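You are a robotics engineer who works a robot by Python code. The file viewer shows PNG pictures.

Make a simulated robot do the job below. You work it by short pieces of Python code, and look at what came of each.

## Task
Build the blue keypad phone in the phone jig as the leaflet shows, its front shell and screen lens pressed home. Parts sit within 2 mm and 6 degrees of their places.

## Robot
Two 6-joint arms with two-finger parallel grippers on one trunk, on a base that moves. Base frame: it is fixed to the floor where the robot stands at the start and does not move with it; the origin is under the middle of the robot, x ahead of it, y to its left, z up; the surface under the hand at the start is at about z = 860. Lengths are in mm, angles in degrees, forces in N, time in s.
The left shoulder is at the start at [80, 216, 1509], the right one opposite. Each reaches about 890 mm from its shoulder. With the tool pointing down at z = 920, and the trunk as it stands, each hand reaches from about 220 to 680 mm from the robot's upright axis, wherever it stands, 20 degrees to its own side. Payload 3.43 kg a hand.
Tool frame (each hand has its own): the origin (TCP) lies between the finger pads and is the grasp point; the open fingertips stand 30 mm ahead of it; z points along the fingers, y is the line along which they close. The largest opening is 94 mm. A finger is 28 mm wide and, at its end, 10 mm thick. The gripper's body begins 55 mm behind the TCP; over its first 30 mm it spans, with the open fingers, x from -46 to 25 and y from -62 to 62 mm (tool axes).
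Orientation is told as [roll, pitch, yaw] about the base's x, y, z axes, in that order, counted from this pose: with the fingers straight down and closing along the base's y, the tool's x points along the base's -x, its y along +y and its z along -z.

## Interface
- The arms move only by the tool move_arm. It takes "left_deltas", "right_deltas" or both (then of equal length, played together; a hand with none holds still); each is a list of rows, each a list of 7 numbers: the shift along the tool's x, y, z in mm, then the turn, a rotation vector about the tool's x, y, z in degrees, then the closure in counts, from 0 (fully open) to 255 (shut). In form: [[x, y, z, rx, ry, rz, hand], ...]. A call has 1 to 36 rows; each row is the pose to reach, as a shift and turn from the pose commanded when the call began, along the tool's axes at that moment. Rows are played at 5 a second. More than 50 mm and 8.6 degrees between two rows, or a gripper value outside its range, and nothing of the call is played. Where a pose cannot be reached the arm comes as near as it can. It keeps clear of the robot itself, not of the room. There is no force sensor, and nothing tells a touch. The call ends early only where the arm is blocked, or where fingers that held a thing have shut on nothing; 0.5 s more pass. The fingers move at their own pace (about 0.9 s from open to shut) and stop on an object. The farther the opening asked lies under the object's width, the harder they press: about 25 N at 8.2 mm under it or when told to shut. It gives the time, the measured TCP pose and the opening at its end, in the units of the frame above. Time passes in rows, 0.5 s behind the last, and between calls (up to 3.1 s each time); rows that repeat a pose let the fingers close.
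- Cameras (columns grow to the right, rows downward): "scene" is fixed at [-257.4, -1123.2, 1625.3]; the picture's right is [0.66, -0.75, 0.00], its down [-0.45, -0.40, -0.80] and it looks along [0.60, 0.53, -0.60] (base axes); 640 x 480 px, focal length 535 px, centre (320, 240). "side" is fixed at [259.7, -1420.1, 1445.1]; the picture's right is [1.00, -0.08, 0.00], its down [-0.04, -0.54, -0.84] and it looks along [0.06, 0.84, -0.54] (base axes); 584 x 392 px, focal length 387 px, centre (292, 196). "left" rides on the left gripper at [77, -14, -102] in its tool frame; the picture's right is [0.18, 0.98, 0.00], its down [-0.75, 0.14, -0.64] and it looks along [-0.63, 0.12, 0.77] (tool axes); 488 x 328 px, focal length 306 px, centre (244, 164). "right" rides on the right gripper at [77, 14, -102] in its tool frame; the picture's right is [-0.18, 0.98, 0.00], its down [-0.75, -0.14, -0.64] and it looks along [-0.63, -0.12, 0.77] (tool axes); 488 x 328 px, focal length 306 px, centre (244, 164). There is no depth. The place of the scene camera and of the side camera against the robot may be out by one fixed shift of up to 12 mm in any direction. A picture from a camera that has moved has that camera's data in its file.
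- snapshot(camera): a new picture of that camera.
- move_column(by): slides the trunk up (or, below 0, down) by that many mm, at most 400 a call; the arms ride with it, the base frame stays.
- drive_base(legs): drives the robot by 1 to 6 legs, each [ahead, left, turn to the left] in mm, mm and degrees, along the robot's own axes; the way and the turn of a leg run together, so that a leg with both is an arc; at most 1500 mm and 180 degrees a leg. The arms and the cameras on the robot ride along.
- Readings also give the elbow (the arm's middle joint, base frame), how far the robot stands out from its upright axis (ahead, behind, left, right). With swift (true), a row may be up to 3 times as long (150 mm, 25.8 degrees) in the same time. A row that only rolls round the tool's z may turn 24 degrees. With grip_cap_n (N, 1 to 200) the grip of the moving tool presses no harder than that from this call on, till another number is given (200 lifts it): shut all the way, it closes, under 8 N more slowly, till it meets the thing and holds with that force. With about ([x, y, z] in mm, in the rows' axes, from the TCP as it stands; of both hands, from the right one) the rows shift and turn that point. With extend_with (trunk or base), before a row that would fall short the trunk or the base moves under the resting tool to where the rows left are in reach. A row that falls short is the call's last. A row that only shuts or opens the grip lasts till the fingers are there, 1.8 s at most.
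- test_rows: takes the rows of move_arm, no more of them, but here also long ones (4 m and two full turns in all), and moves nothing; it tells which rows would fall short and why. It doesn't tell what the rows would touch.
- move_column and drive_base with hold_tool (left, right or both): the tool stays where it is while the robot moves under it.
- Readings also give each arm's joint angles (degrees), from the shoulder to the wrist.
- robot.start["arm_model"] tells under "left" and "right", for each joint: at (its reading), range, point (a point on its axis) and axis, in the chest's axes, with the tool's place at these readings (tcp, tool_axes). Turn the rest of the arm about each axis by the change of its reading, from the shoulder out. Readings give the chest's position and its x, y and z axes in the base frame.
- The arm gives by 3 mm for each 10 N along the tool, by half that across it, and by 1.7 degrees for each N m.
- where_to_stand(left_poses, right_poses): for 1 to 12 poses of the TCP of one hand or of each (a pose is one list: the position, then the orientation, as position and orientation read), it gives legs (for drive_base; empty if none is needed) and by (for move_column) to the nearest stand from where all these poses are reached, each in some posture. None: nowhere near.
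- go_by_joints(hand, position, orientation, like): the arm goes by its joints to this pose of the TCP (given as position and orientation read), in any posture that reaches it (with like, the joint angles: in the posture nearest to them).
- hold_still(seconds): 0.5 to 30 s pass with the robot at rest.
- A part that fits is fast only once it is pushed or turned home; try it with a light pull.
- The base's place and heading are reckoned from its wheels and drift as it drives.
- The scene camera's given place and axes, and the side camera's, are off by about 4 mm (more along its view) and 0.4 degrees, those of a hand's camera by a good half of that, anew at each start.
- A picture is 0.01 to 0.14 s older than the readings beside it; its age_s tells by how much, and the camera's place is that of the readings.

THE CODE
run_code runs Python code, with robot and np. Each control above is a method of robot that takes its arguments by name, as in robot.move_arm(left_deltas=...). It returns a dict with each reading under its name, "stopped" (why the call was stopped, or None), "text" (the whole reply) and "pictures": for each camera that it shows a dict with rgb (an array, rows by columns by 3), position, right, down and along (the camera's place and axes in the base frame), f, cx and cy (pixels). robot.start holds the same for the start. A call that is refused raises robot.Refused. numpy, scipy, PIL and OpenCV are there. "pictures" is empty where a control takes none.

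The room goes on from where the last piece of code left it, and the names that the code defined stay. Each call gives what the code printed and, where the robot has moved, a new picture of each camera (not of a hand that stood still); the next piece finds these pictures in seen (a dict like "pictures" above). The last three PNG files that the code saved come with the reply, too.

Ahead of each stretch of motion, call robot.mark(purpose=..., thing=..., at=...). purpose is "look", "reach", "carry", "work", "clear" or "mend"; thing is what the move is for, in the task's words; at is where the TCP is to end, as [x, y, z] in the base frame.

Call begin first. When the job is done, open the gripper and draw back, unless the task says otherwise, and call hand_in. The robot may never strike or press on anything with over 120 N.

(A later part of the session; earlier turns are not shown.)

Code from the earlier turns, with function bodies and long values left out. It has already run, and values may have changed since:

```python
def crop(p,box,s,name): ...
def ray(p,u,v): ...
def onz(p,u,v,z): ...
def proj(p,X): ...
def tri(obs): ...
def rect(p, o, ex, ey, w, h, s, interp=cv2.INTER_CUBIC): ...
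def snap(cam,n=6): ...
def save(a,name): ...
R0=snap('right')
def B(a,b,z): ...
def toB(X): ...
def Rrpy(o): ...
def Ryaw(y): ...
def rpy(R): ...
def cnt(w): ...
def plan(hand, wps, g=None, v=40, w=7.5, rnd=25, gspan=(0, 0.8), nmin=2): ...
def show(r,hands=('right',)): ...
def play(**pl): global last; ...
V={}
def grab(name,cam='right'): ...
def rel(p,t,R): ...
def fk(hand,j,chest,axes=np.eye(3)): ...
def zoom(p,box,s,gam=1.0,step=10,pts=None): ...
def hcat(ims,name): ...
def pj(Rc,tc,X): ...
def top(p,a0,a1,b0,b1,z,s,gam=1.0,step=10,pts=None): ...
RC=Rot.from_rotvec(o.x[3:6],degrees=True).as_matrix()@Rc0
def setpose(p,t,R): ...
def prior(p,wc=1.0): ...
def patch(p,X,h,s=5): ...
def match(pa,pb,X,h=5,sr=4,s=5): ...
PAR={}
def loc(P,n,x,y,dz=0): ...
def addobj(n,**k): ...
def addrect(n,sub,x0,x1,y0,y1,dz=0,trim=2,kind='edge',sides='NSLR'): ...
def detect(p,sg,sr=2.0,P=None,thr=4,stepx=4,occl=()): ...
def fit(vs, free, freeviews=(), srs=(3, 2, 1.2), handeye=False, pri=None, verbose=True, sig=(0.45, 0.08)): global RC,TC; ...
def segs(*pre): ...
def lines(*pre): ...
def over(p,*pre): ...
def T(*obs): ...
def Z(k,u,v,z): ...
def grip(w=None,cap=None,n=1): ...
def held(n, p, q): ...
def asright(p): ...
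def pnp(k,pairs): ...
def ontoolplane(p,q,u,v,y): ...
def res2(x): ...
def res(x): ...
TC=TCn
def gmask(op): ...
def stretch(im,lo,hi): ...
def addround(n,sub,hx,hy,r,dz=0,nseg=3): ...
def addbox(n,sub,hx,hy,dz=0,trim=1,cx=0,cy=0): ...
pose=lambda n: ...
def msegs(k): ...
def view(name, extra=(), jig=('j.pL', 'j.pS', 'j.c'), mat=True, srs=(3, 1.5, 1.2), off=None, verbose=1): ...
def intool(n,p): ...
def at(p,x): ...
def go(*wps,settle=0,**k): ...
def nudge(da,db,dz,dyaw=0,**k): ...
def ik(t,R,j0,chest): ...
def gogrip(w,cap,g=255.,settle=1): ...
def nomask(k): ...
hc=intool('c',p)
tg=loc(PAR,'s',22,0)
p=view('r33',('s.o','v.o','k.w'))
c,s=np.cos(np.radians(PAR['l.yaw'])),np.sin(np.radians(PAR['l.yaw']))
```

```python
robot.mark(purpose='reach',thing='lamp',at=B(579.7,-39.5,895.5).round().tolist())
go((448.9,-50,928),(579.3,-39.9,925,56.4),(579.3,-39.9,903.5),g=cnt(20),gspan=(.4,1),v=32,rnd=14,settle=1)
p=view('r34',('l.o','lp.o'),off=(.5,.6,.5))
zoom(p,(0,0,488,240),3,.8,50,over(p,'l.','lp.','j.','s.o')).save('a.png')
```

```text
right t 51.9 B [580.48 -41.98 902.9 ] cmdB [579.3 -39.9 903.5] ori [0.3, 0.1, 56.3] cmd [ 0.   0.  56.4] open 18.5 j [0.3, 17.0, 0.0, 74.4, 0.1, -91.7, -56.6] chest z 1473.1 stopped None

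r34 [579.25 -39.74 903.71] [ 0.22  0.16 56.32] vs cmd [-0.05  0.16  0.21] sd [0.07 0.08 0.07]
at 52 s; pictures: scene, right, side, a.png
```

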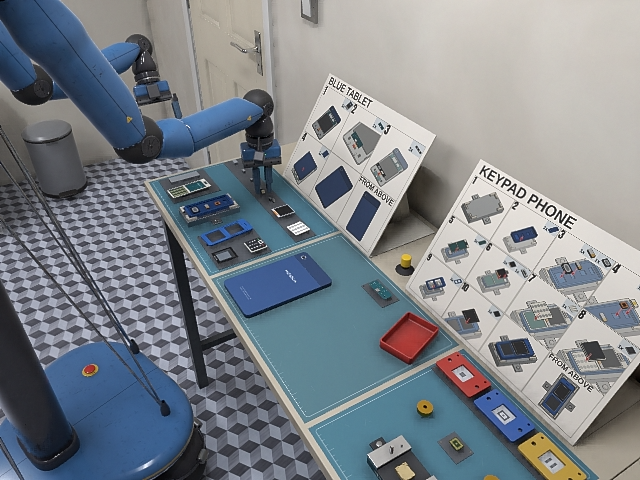

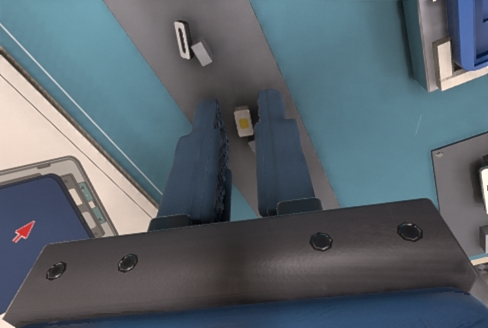

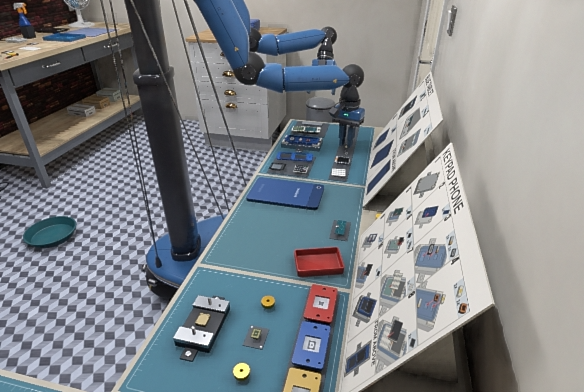

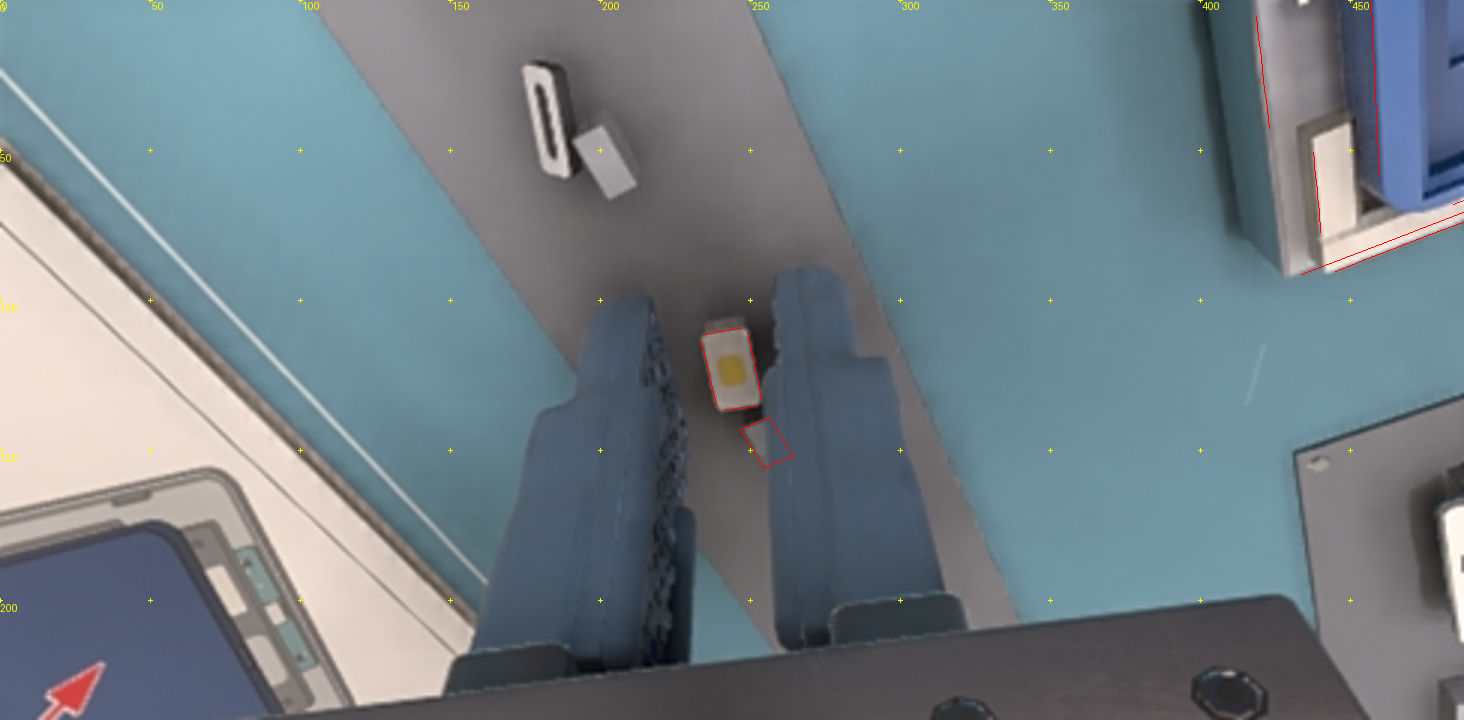

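```python
fit({'r10':segs('l.oN','l.oR','l.oS'),'r30':segs('l.','lp.'),'r33':segs('l.','lp.'),'r34':segs('l.','lp.','j.c','s.oN')+msegs('r34'),'r28':segs('lp.')},pose('l')+pose('lp')+['l.ox','l.oy'],['r34'],srs=(1.5,1.2))
print(intool('l',p))
top(p,570,600,-100,-65,866.5,25,.8,5).save('a.png')
gogrip((579.55,-39.8,895.4),10)
p=view('r35',('s.oN',))
nomask('r35');fit({'r35':segs('l.oR')},['l.b'],srs=(1.5,1.2),verbose=2)
hl=intool('l',p);print(hl)
zoom(p,(205,85,275,150),12,.5,10,over(p,'l.o')).save('b.png')
```

```text
l.a 581.43(0.08), l.b -33.50(0.07), l.z 867.25(0.09), l.yaw -15.80(0.50), lp.a 581.30(0.15), lp.b -18.01(0.14), lp.z 870.02(0.17), lp.yaw 0.53(0.97), l.ox 4.13(0.04), l.oy 8.20(0.05)
r34 [579.32 -39.66 903.63] [ 0.24  0.16 56.34] vs cmd [0.02 0.24 0.13] sd [0.07 0.1  0.08]
[-6.59321539 -0.5141495  36.36662902]
right t 54.7 B [580.55 -41.85 893.2 ] cmdB [579.55 -39.8  895.4 ] ori [0.2, 0.2, 56.3] cmd [ 0.   0.  56.4] open 7.3 j [0.2, 17.3, 0.0, 72.3, -0.1, -89.8, -56.5] chest z 1473.0 stopped None

r35 [580.49 -39.6  894.48] [ 0.15  0.14 56.33] vs cmd [ 0.94  0.2  -0.92] sd [0.08 0.27 0.08]
l.b -33.18(0.11)
r35 l.oR n3 0.00~0.16
[-6.5048335   0.76542863 27.21833274]
at 55 s; pictures: scene, right, side, a.png, b.png
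```

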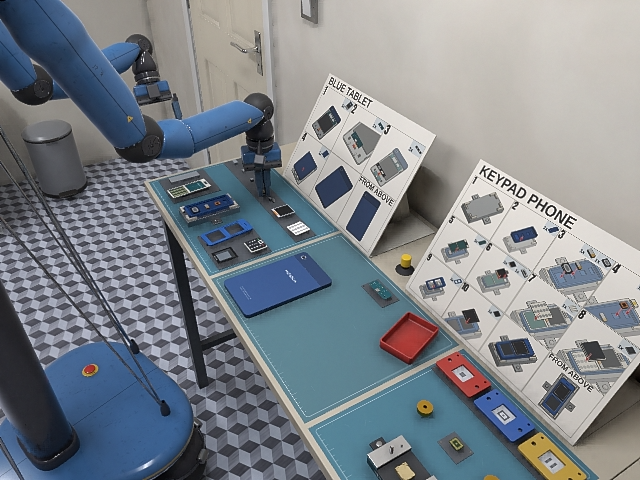

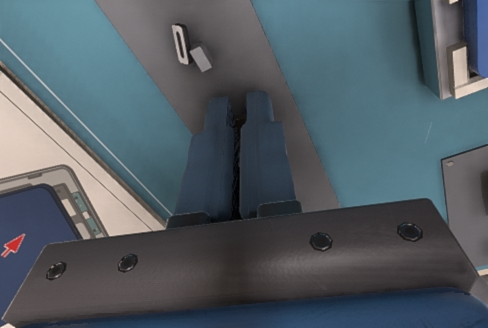

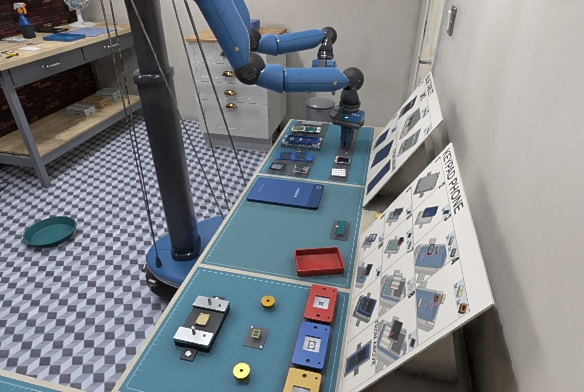

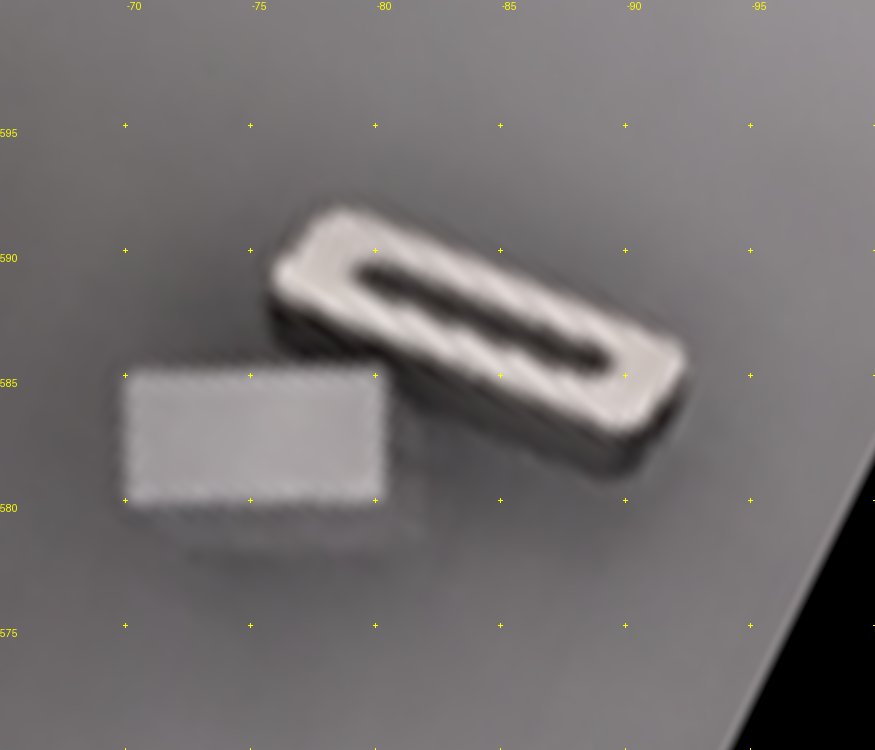

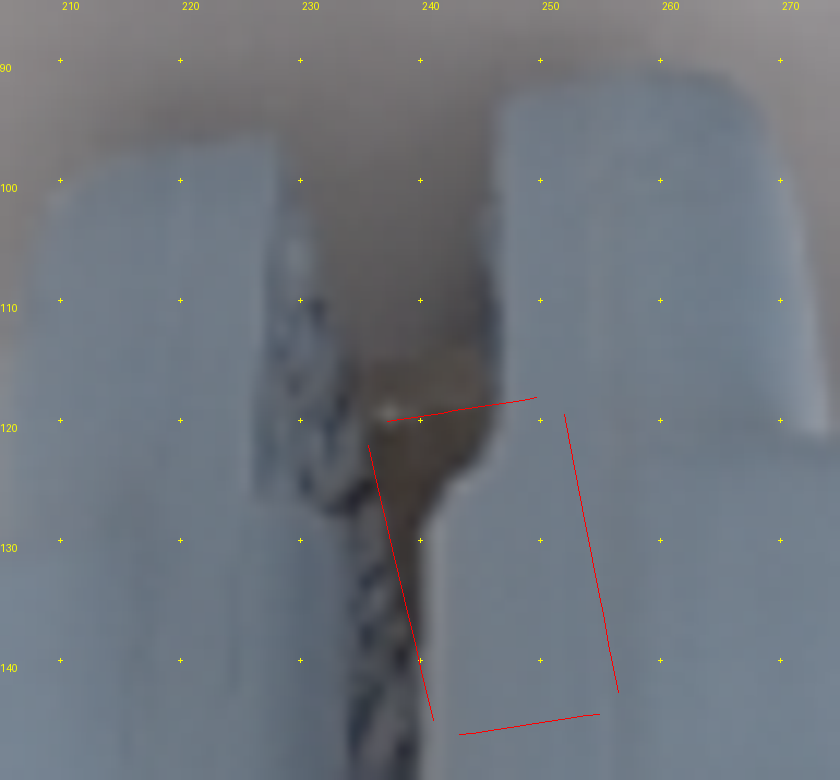

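```python
addobj('ep',a=581,b=-76.2,z=870.2,yaw=.25);addbox('ep','o',2.6,5.1,trim=-.5)
fit({'r34':segs('ep.'),'r10':segs('ep.')},pose('ep')+['ep.ox','ep.oy'],srs=(2,1.2))
V['r35'].pop('mask');fit({'r35':msegs('r35')+segs('ep.','j.c','s.oN')},[],['r35'],srs=(2,1.2),sig=(.8,.08))
PAR['l.b']=-33.5;print(intool('l',V['r35']))
hcat([zoom(V['r34'],(168,14,220,70),13,.7),zoom(V['r35'],(165,18,217,74),13,.7)],'a.png')
hcat([zoom(V['r10'],(48,150,84,176),20,.7,5),zoom(R0,(466,92,488,118),20,.7,5)],'b.png')
hcat([zoom(V['r28'],(445,95,488,180),10,1),zoom(V['r14'],(410,140,488,195),10,1)],'c.png')
```

```text
ep.a 581.51(0.06), ep.b -76.20(0.05), ep.z 870.20(0.11), ep.yaw 0.64(0.77), ep.ox 2.57(0.05), ep.oy 5.04(0.05)

r35 [580.42 -38.89 894.44] [ 0.09  0.21 56.34] vs cmd [ 0.87  0.91 -0.96] sd [0.05 0.06 0.07]
[-5.55839619  0.44349906 27.16840275]
at 55 s; pictures: a.png, b.png, c.png
```

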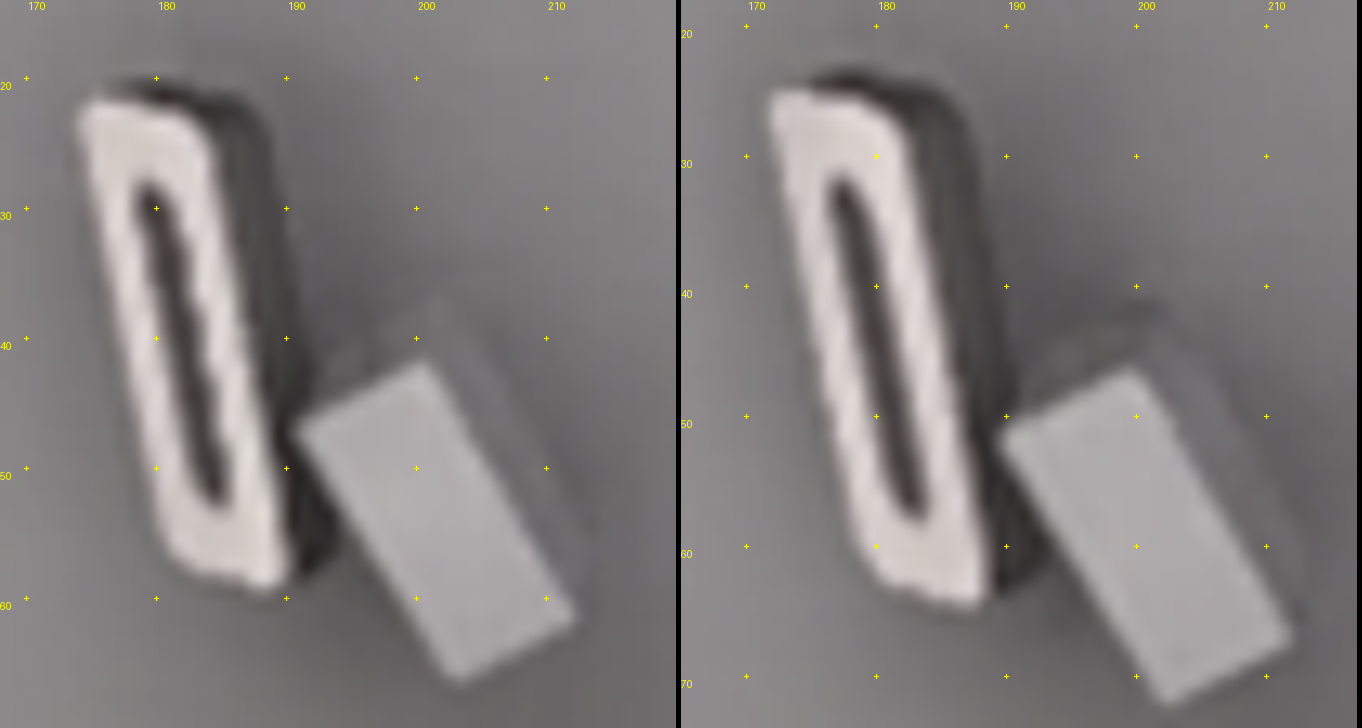

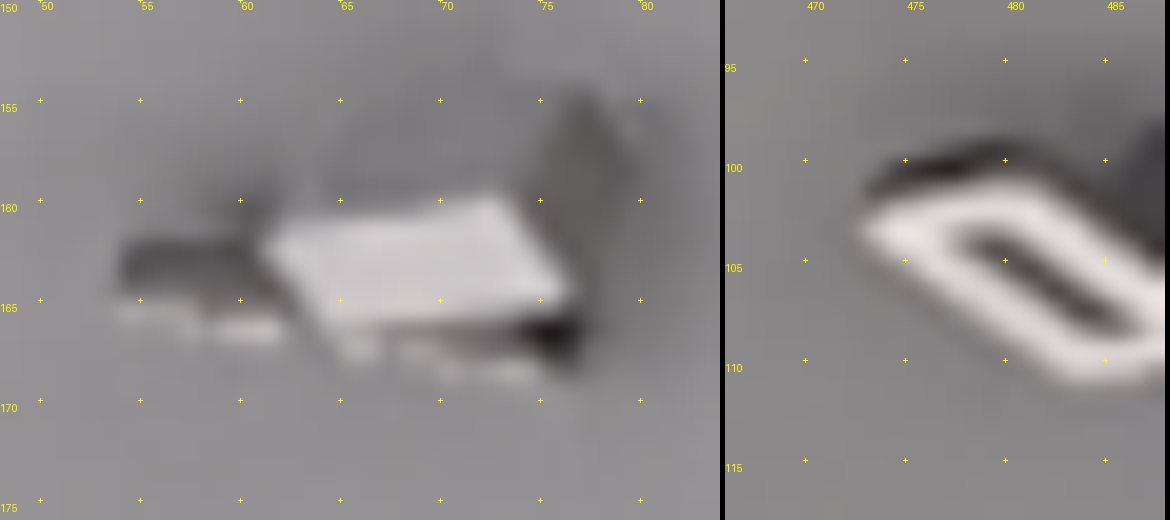

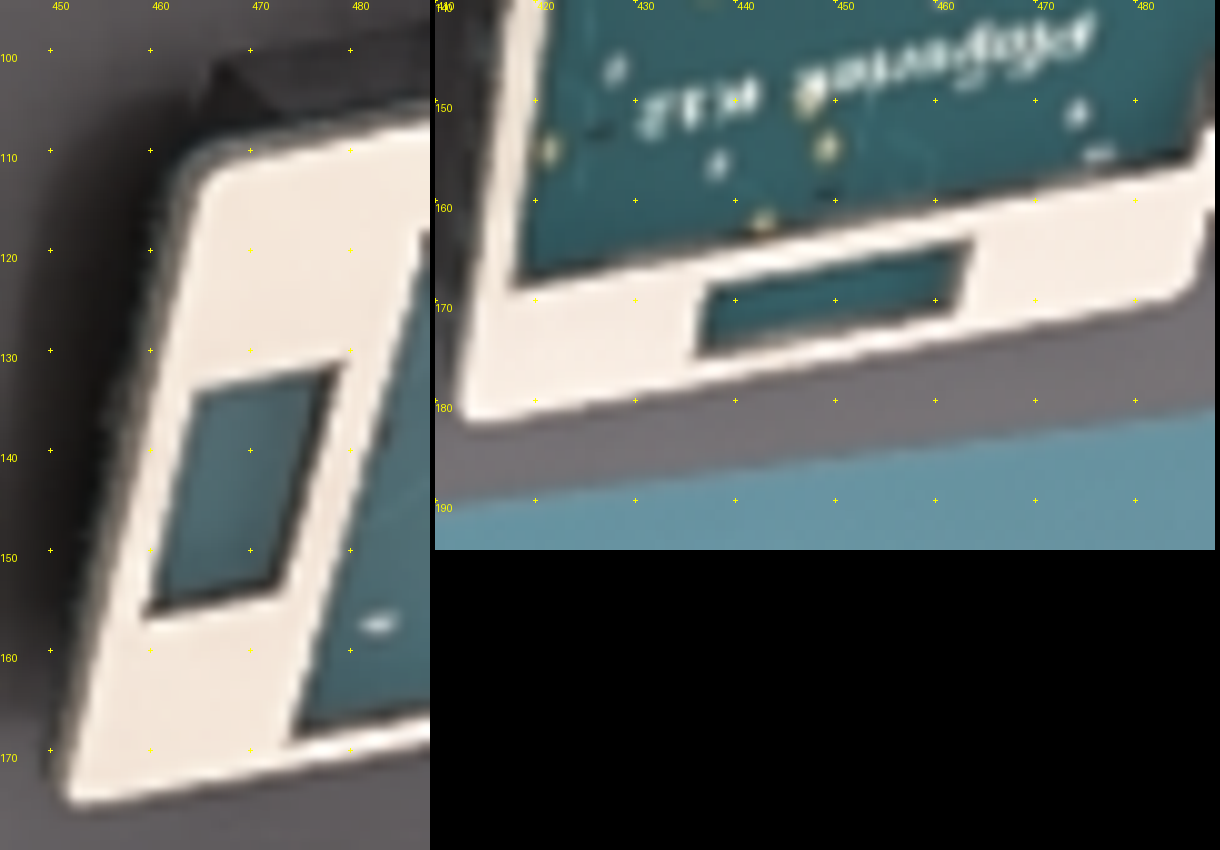

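```python
hl=np.array([-5.85,.05,27.2]);tg=loc(PAR,'s',43,0)
robot.mark(purpose='carry',thing='lamp',at=B(tg[0],tg[1]-5.9,915.6).round().tolist())
A=tg[0]+.3;Bb=tg[1]+hl[0]-1.0
go((579.55,-39.8,930),(A,Bb,930,72.3),(A,Bb,916.8),v=30,rnd=14,settle=4)
p=view('r36',(),off=(-.3,1,-.3))
fit({'r36':segs('s.o')},['s.a','s.b','s.yaw'],srs=(2,1.2));tg=loc(PAR,'s',43,0)
print('part',at(p,hl).round(2),'target',tg.round(2))
fit({'r33':segs('c.oN','c.oR','c.oL'),'r36':segs('c.o','c.i')},pose('c'),srs=(2,1.2))
def boxlines(c,hx,hy,h): 
    return [pj(RC,TC,np.array([[hx,-hy,z],[hx,hy,z],[-hx,hy,z],[-hx,-hy,z],[hx,-hy,z]])+c) for z in (0,)]+[pj(RC,TC,np.array([[hx,-hy,h],[hx,hy,h]])+c)]
hcat([zoom(p,(170,60,330,180),5,.6,20,over(p,'s.pl','s.o')),zoom(p,(220,95,260,140),14,.5,10,boxlines(hl,8,4,4.6))],'a.png')
```

```text
right t 57.2 B [471.46 -56.58 916.3 ] cmdB [469.89 -55.57 916.8 ] ori [-0.1, 0.1, 72.1] cmd [ 0.   0.  72.3] open 7.3 j [-2.8, -1.0, 0.0, 99.7, -0.1, -98.7, -69.3] chest z 1473.0 stopped None

r36 [469.94 -55.14 917.31] [-0.03  0.07 72.01] vs cmd [0.04 0.43 0.51] sd [0.06 0.07 0.06]
s.a 426.29(0.07), s.b -48.97(0.05), s.yaw 0.19(0.11)
part [469.9  -49.32 890.11] target [469.29 -48.83 885.16]
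c.a 448.30(0.05), c.b -48.94(0.26), c.z 882.67(0.41), c.yaw -0.37(0.99)
at 57 s; pictures: scene, right, side, a.png
```

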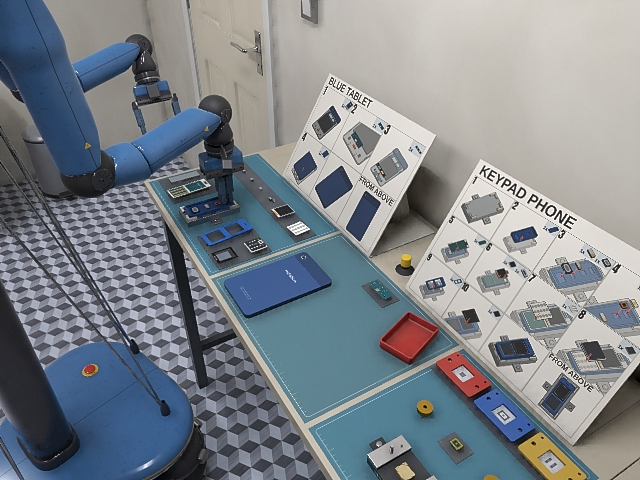

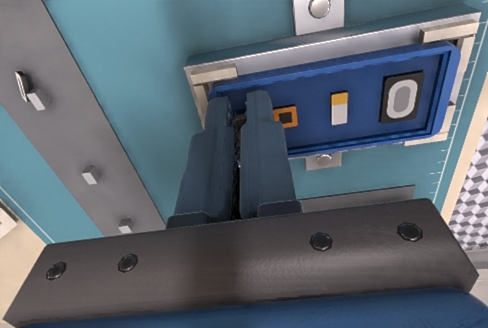

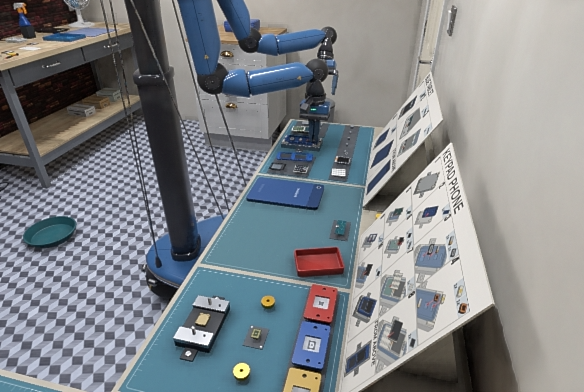

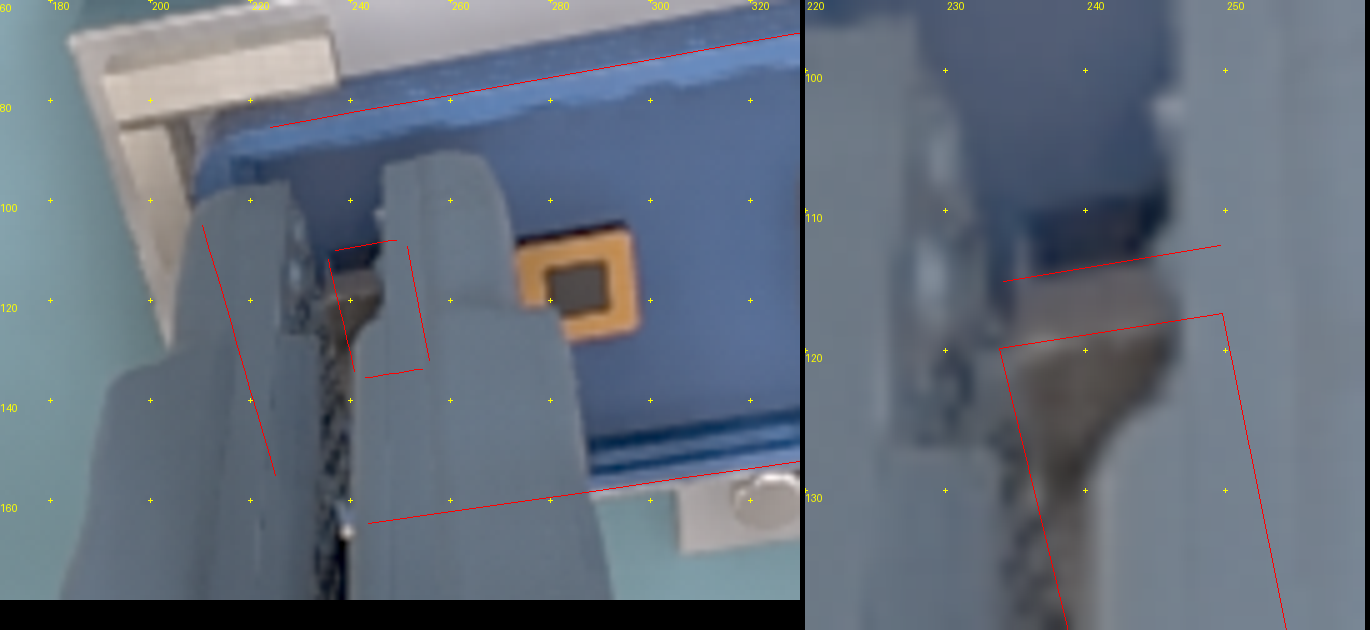

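```python
hl[0]=-5.95
nudge(-.5,.2,-1.2,settle=4)
p=view('r37',('s.o','c.o','c.i'))
print('part',at(p,hl).round(2),'target',tg.round(2))
```

```text
right t 58.3 B [470.29 -56.54 916.8 ] cmdB [469.39 -55.37 915.6 ] ori [-0.1, 0.1, 72.1] cmd [ 0.   0.  72.3] open 7.3 j [-2.8, -1.2, 0.0, 99.7, -0.1, -98.5, -69.3] chest z 1473.0 stopped None

r37 [469.05 -55.34 915.91] [-0.03  0.07 72.01] vs cmd [-0.34  0.03  0.31] sd [0.05 0.06 0.05]
part [469.02 -49.42 888.7 ] target [469.29 -48.83 885.16]
at 58 s; pictures: scene, side
```

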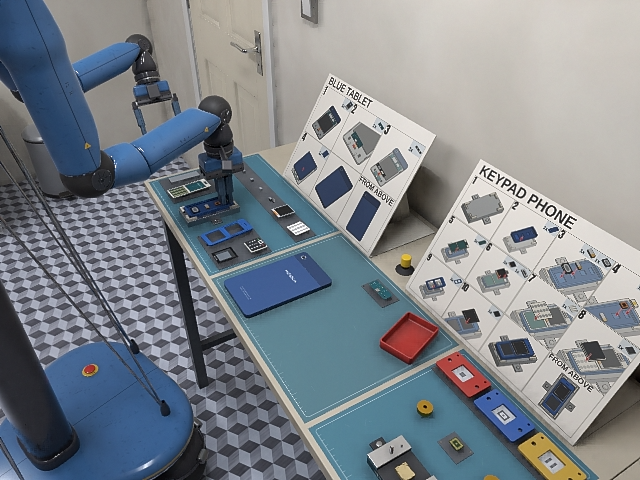

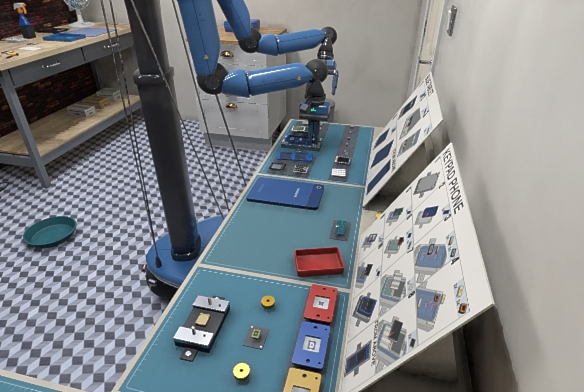

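```python
nudge(.12,.42,0,settle=3)
p=view('r38',('s.o','c.o','c.i'))
print('part',at(p,hl).round(2),'target',tg.round(2))
```

```text
right t 59.2 B [470.68 -55.15 916.5 ] cmdB [469.51 -54.95 915.6 ] ori [-0.1, 0.1, 72.1] cmd [ 0.   0.  72.3] open 7.3 j [-2.9, -1.0, 0.0, 99.5, -0.1, -98.4, -69.2] chest z 1473.0 stopped None

r38 [469.68 -54.47 915.63] [-0.03  0.06 72.01] vs cmd [0.17 0.48 0.03] sd [0.05 0.05 0.05]
part [469.65 -48.55 888.42] target [469.29 -48.83 885.16]
at 59 s; pictures: scene, side
```

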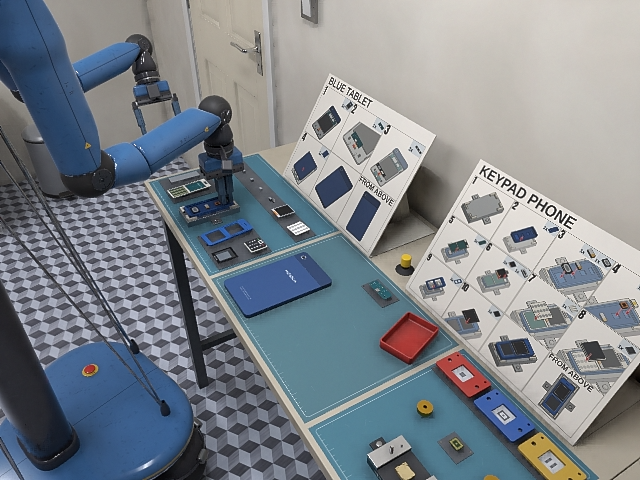

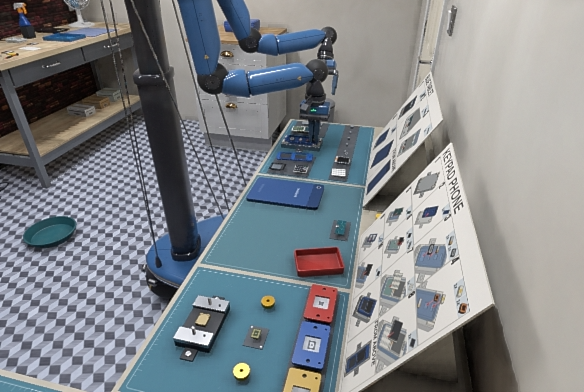

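```python
nudge(-.24,-.12,0,settle=3)
p=view('r39',('s.o','c.o','c.i'))
print('part',at(p,hl).round(2),'target',tg.round(2))
```

```text
right t 60.1 B [470.68 -55.15 916.5 ] cmdB [469.27 -55.07 915.6 ] ori [-0.1, 0.1, 72.1] cmd [ 0.   0.  72.3] open 7.3 j [-2.9, -1.0, 0.0, 99.5, -0.1, -98.4, -69.2] chest z 1473.0 stopped None

r39 [469.66 -54.49 915.64] [-0.03  0.07 72.  ] vs cmd [0.39 0.58 0.04] sd [0.05 0.05 0.05]
part [469.63 -48.58 888.43] target [469.29 -48.83 885.16]
at 60 s; pictures: scene, side
```

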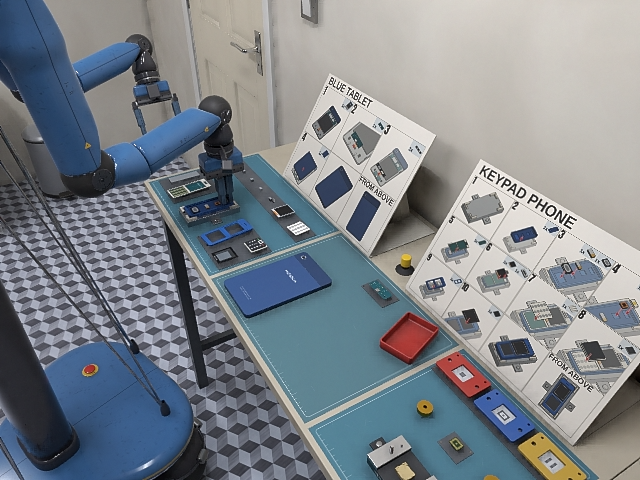

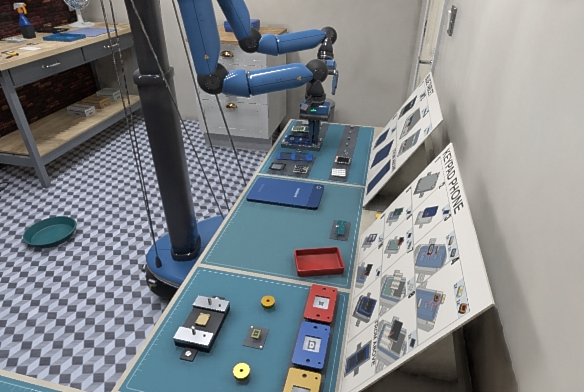

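```python
nudge(-.24,-.10,0,settle=2)
p=view('r40',('s.o','c.o','c.i'))
print('part',at(p,hl).round(2),'target',tg.round(2))
```

```text
right t 60.8 B [470.45 -55.75 916.4 ] cmdB [469.03 -55.17 915.6 ] ori [-0.1, 0.0, 72.1] cmd [ 0.   0.  72.3] open 7.3 j [-2.8, -1.1, 0.0, 99.6, -0.1, -98.3, -69.3] chest z 1473.1 stopped None

r40 [469.45 -55.09 915.57] [-0.06  0.04 72.01] vs cmd [ 0.42  0.08 -0.03] sd [0.05 0.05 0.05]
part [469.43 -49.16 888.36] target [469.29 -48.83 885.16]
at 61 s; pictures: scene, side
```

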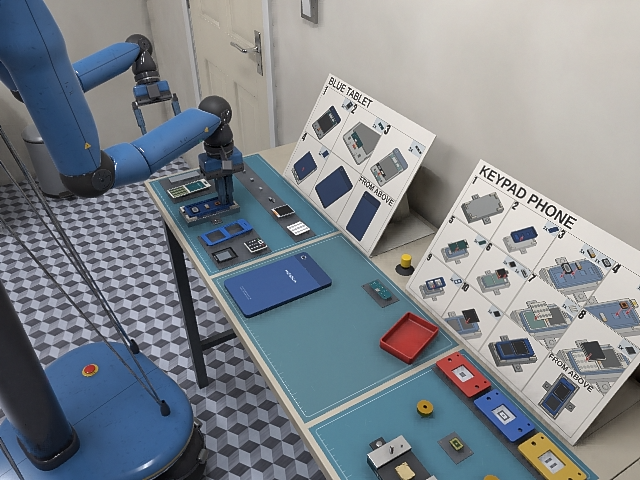

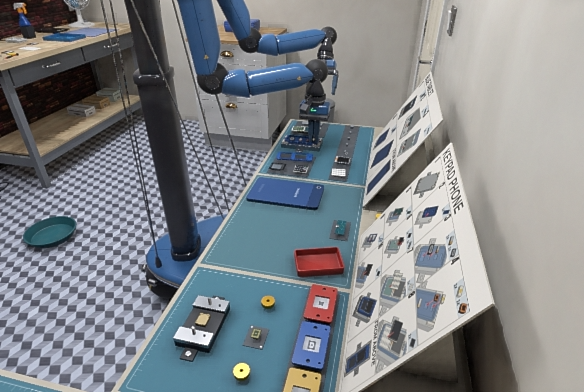

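```python
robot.mark(purpose='clear',thing='lamp',at=B(469,-55,935).round().tolist())
grip(16)
p=view('r41',('s.o','c.o','c.i'))
addobj('l',a=tg[0],b=tg[1],z=883,yaw=.2)
zoom(p,(205,85,295,155),12,.6,10,over(p,'l.o','s.plR')).save('a.png')
# board model from earlier views
addobj('p',a=417,b=72,z=873.5,yaw=4);addbox('p','o',52.5,22.3,trim=4)
hcat([top(V['r14'],355,480,38,106,873.5,7.5,1,10,lines('p.o')),top(V['r3'],355,480,38,106,873.5,7.5,1,10,lines('p.o'))],'b.png')
```

```text
right t 61.6 B [470.32 -56.32 915.9 ] cmdB [469.03 -55.17 915.6 ] ori [-0.1, 0.0, 72.1] cmd [ 0.   0.  72.3] open 16.1 j [-2.8, -1.1, 0.0, 99.7, -0.1, -98.5, -69.3] chest z 1473.0 stopped None

r41 [469.3  -55.1  916.08] [-0.11 -0.02 71.97] vs cmd [0.27 0.07 0.48] sd [0.1  0.07 0.08]
at 62 s; pictures: scene, right, side, a.png, b.png
```

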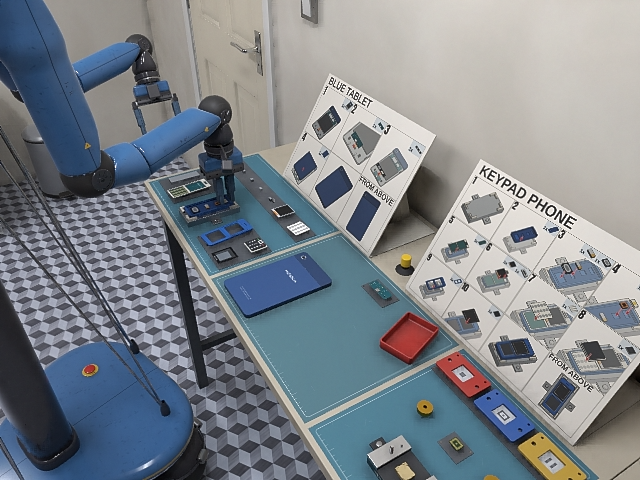

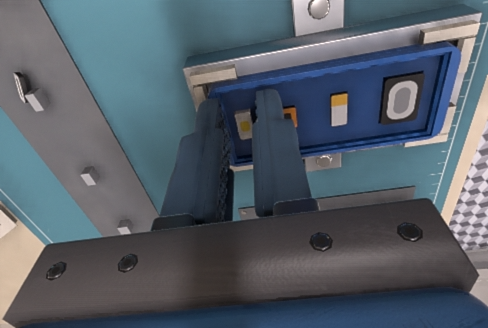

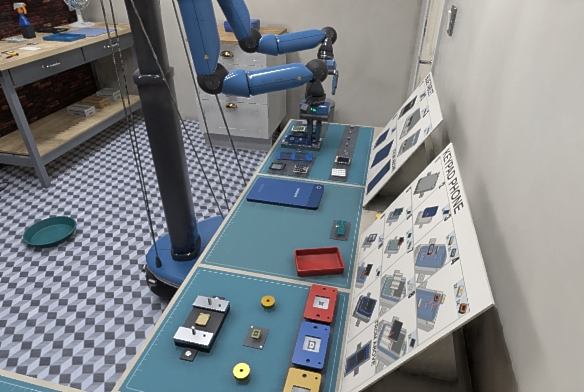

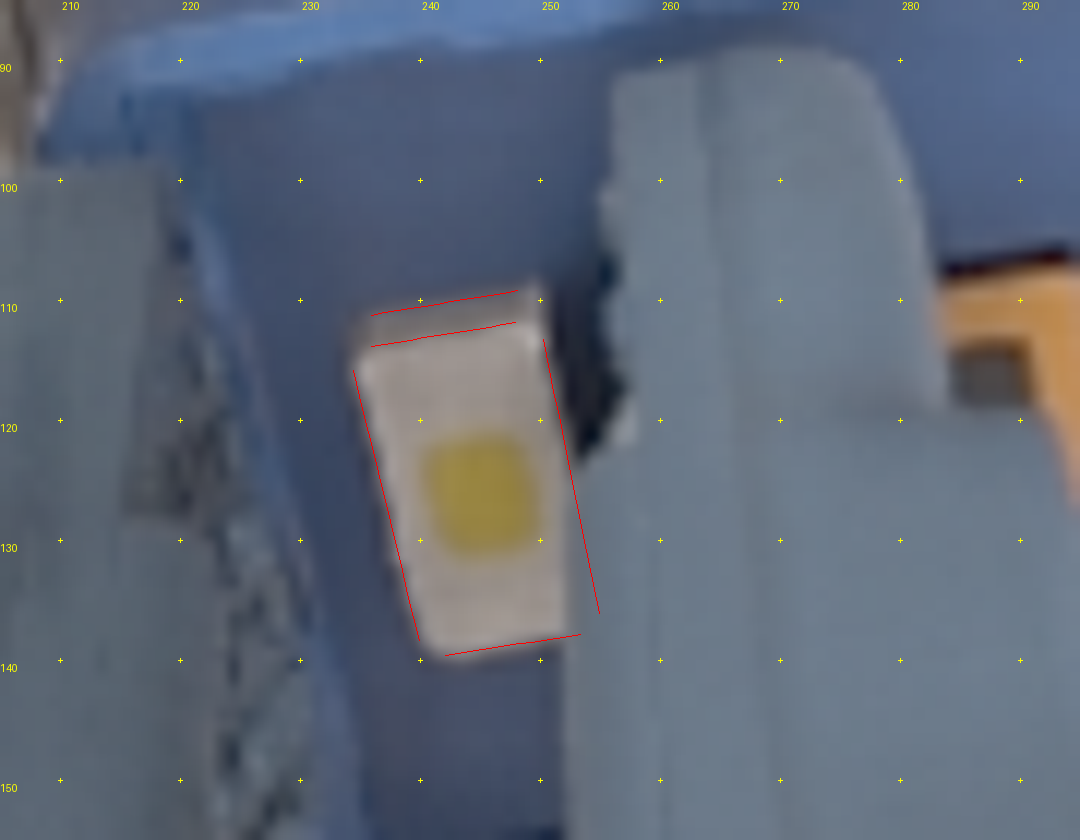

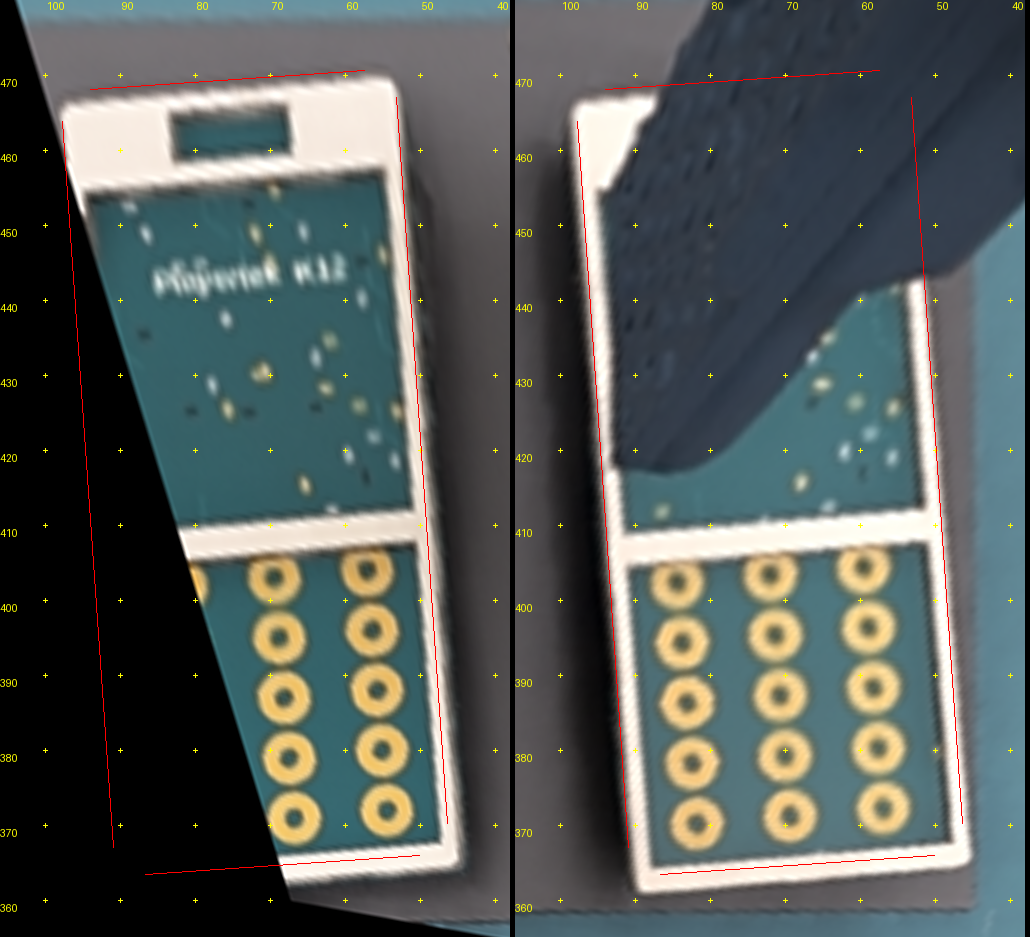

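```python
addobj('p',a=416,b=72,z=873.6,yaw=4);addbox('p','o',53,23.1,trim=4)
addbox('p','d',23.3,20.1,trim=2,cx=17.7);addbox('p','k',20.2,20.1,trim=2,cx=-29.7);addbox('p','e',3.5,8.1,trim=.5,cx=46.4)
fit({k:segs('p.') for k in ['r2','r3','r4','r9','r14','r28']},pose('p')+['p.ox','p.oy']+['p.'+a+b for a in 'dke' for b in ['x','y','cx','cy']],srs=(2,1.2))
hcat([top(V['r32'],362,400,-78,-18,885.16,11,.7,5),top(V['r32'],452,490,-78,-18,885.16,11,.7,5)],'a.png')
hcat([zoom(V['r32'],(365,90,425,150),11,.6),zoom(V['r22'],(110,125,170,185),11,.6)],'b.png')
```

```text
p.a 415.54(0.03), p.b 71.54(0.03), p.z 873.11(0.02), p.yaw 4.72(0.05), p.ox 52.90(0.03), p.oy 22.45(0.03), p.dx 23.07(0.03), p.dy 20.33(0.04), p.dcx 18.05(0.05), p.dcy 0.02(0.05), p.kx 20.38(0.03), p.ky 20.30(0.03), p.kcx -29.44(0.04), p.kcy 0.05(0.04), p.ex 3.59(0.04), p.ey 8.12(0.05), p.ecx 47.25(0.05), p.ecy 0.05(0.08)
at 62 s; pictures: a.png, b.png
```

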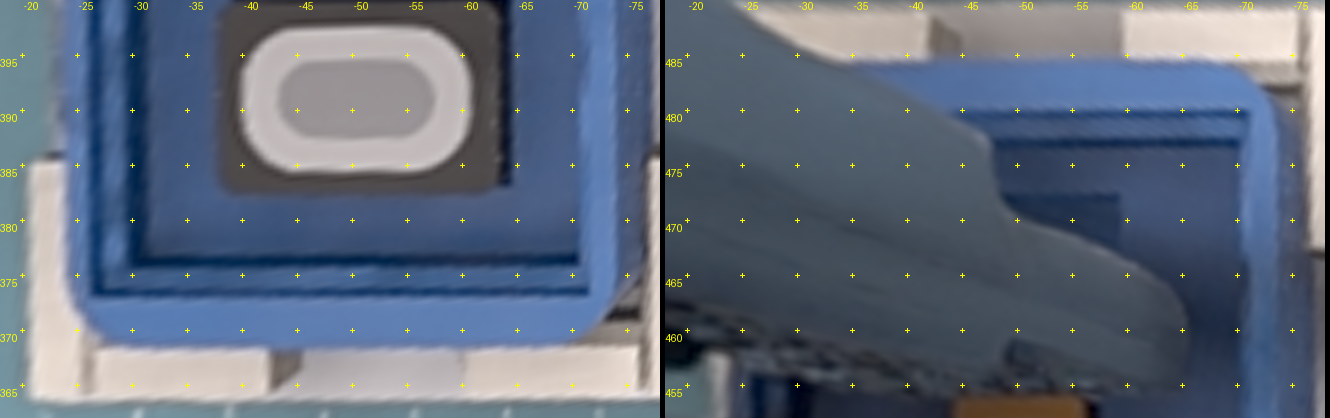

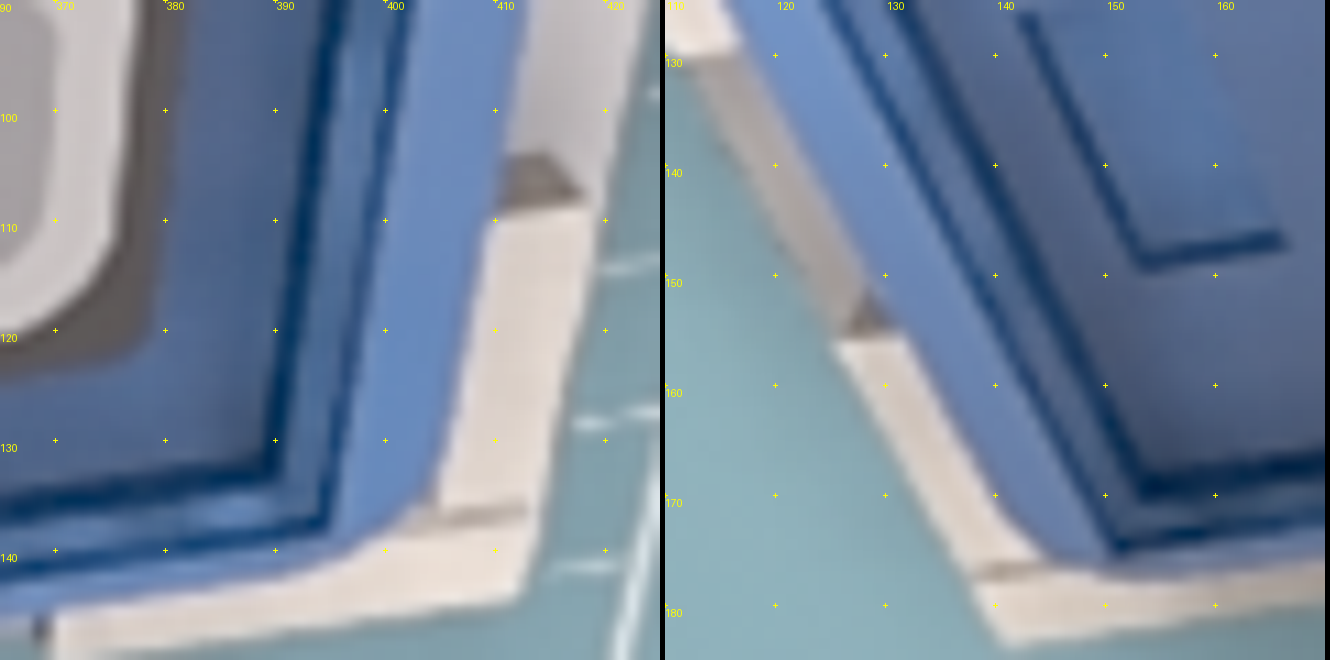

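```python
robot.mark(purpose='reach',thing='main board',at=B(415.5,71.5,901.2).round().tolist())
go((469,-55,935),(415,71.6,925,-13.3),(415,71.6,901.8),g=cnt(57),gspan=(.25,1),v=30,w=8.3,rnd=14,settle=1)
p=view('r42',('p.',),off=(.5,0,-.3))
fit({'r41':segs('l.oN','l.oR','l.oL'),'r42':segs('l.o')},pose('l'),srs=(2,1.2),verbose=2)
zoom(p,(0,0,488,260),3,.8,50,over(p,'p.','l.o','s.o')).save('a.png')
```

```text
right t 64.9 B [415.82  70.65 901.9 ] cmdB [415.   71.6 901.8] ori [-0.2, -0.2, -13.1] cmd [  0.    0.  -13.3] open 56.2 j [-24.9, 2.3, 0.0, 93.3, -0.3, -95.6, 37.9] chest z 1473.0 stopped None

r42 [415.    71.45 901.72] [ -0.18  -0.02 -13.15] vs cmd [ 0.   -0.15 -0.08] sd [0.04 0.04 0.05]
l.a 469.19(0.08), l.b -48.80(0.06), l.z 883.08(0.07), l.yaw 0.23(0.90)
r41 l.oN n7 -0.09~0.09; r41 l.oL n3 0.02~0.08; r41 l.oR n3 -0.02~0.16; r42 l.oS n7 0.08~0.10; r42 l.oL n3 -0.13~0.03; r42 l.oR n3 0.05~0.01
at 65 s; pictures: scene, right, side, a.png
```

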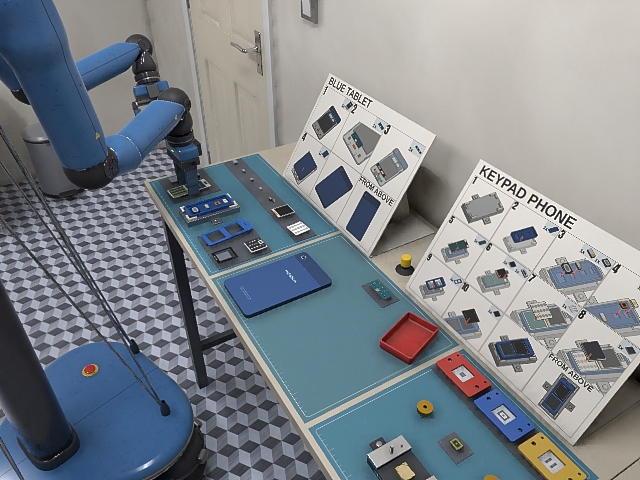

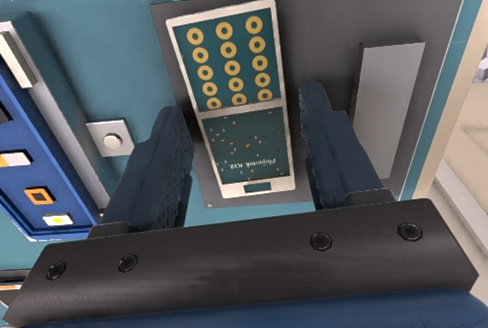

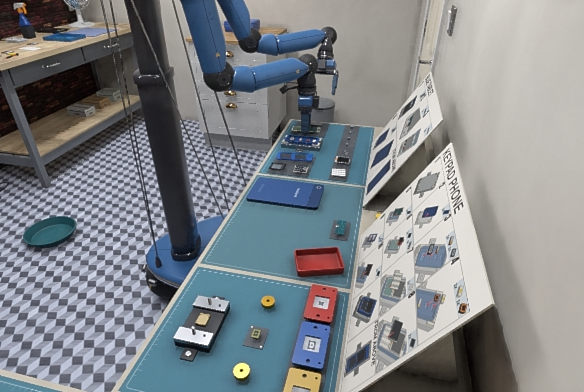

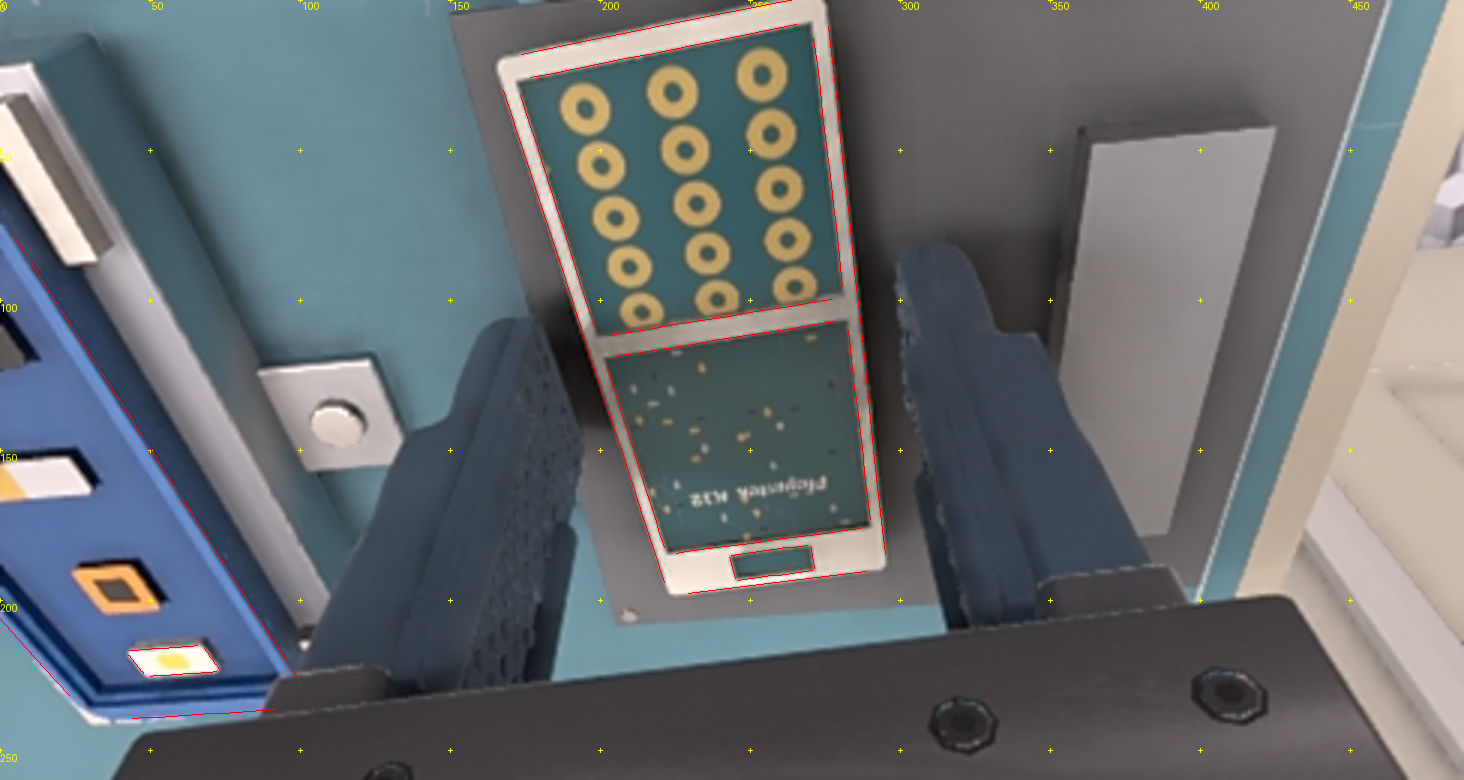

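```python
gogrip((415,71.6,901.3),12)
p=view('r43',('s.o',))
fit({'r43':segs('p.')},pose('p'),srs=(2,1.2));hp=intool('p',p);print(hp,PAR['p.yaw']-18-rpy(p['Rt'])[2])
```

```text
right t 66.8 B [416.23  70.37 902.2 ] cmdB [415.   71.6 901.3] ori [-0.2, -0.2, -13.1] cmd [  0.    0.  -13.3] open 44.1 j [-24.8, 2.3, 0.0, 93.3, -0.2, -95.7, 37.8] chest z 1473.0 stopped None

r43 [415.01  71.18 901.38] [ -0.17  -0.03 -13.  ] vs cmd [ 0.01 -0.42  0.08] sd [0.19 0.08 0.06]
p.a 415.30(0.05), p.b 71.33(0.03), p.z 873.49(0.08), p.yaw 5.11(0.04)
[-0.28666639  0.2046286  27.88476987] 0.11227336108109931
at 67 s; pictures: scene, right, side
```

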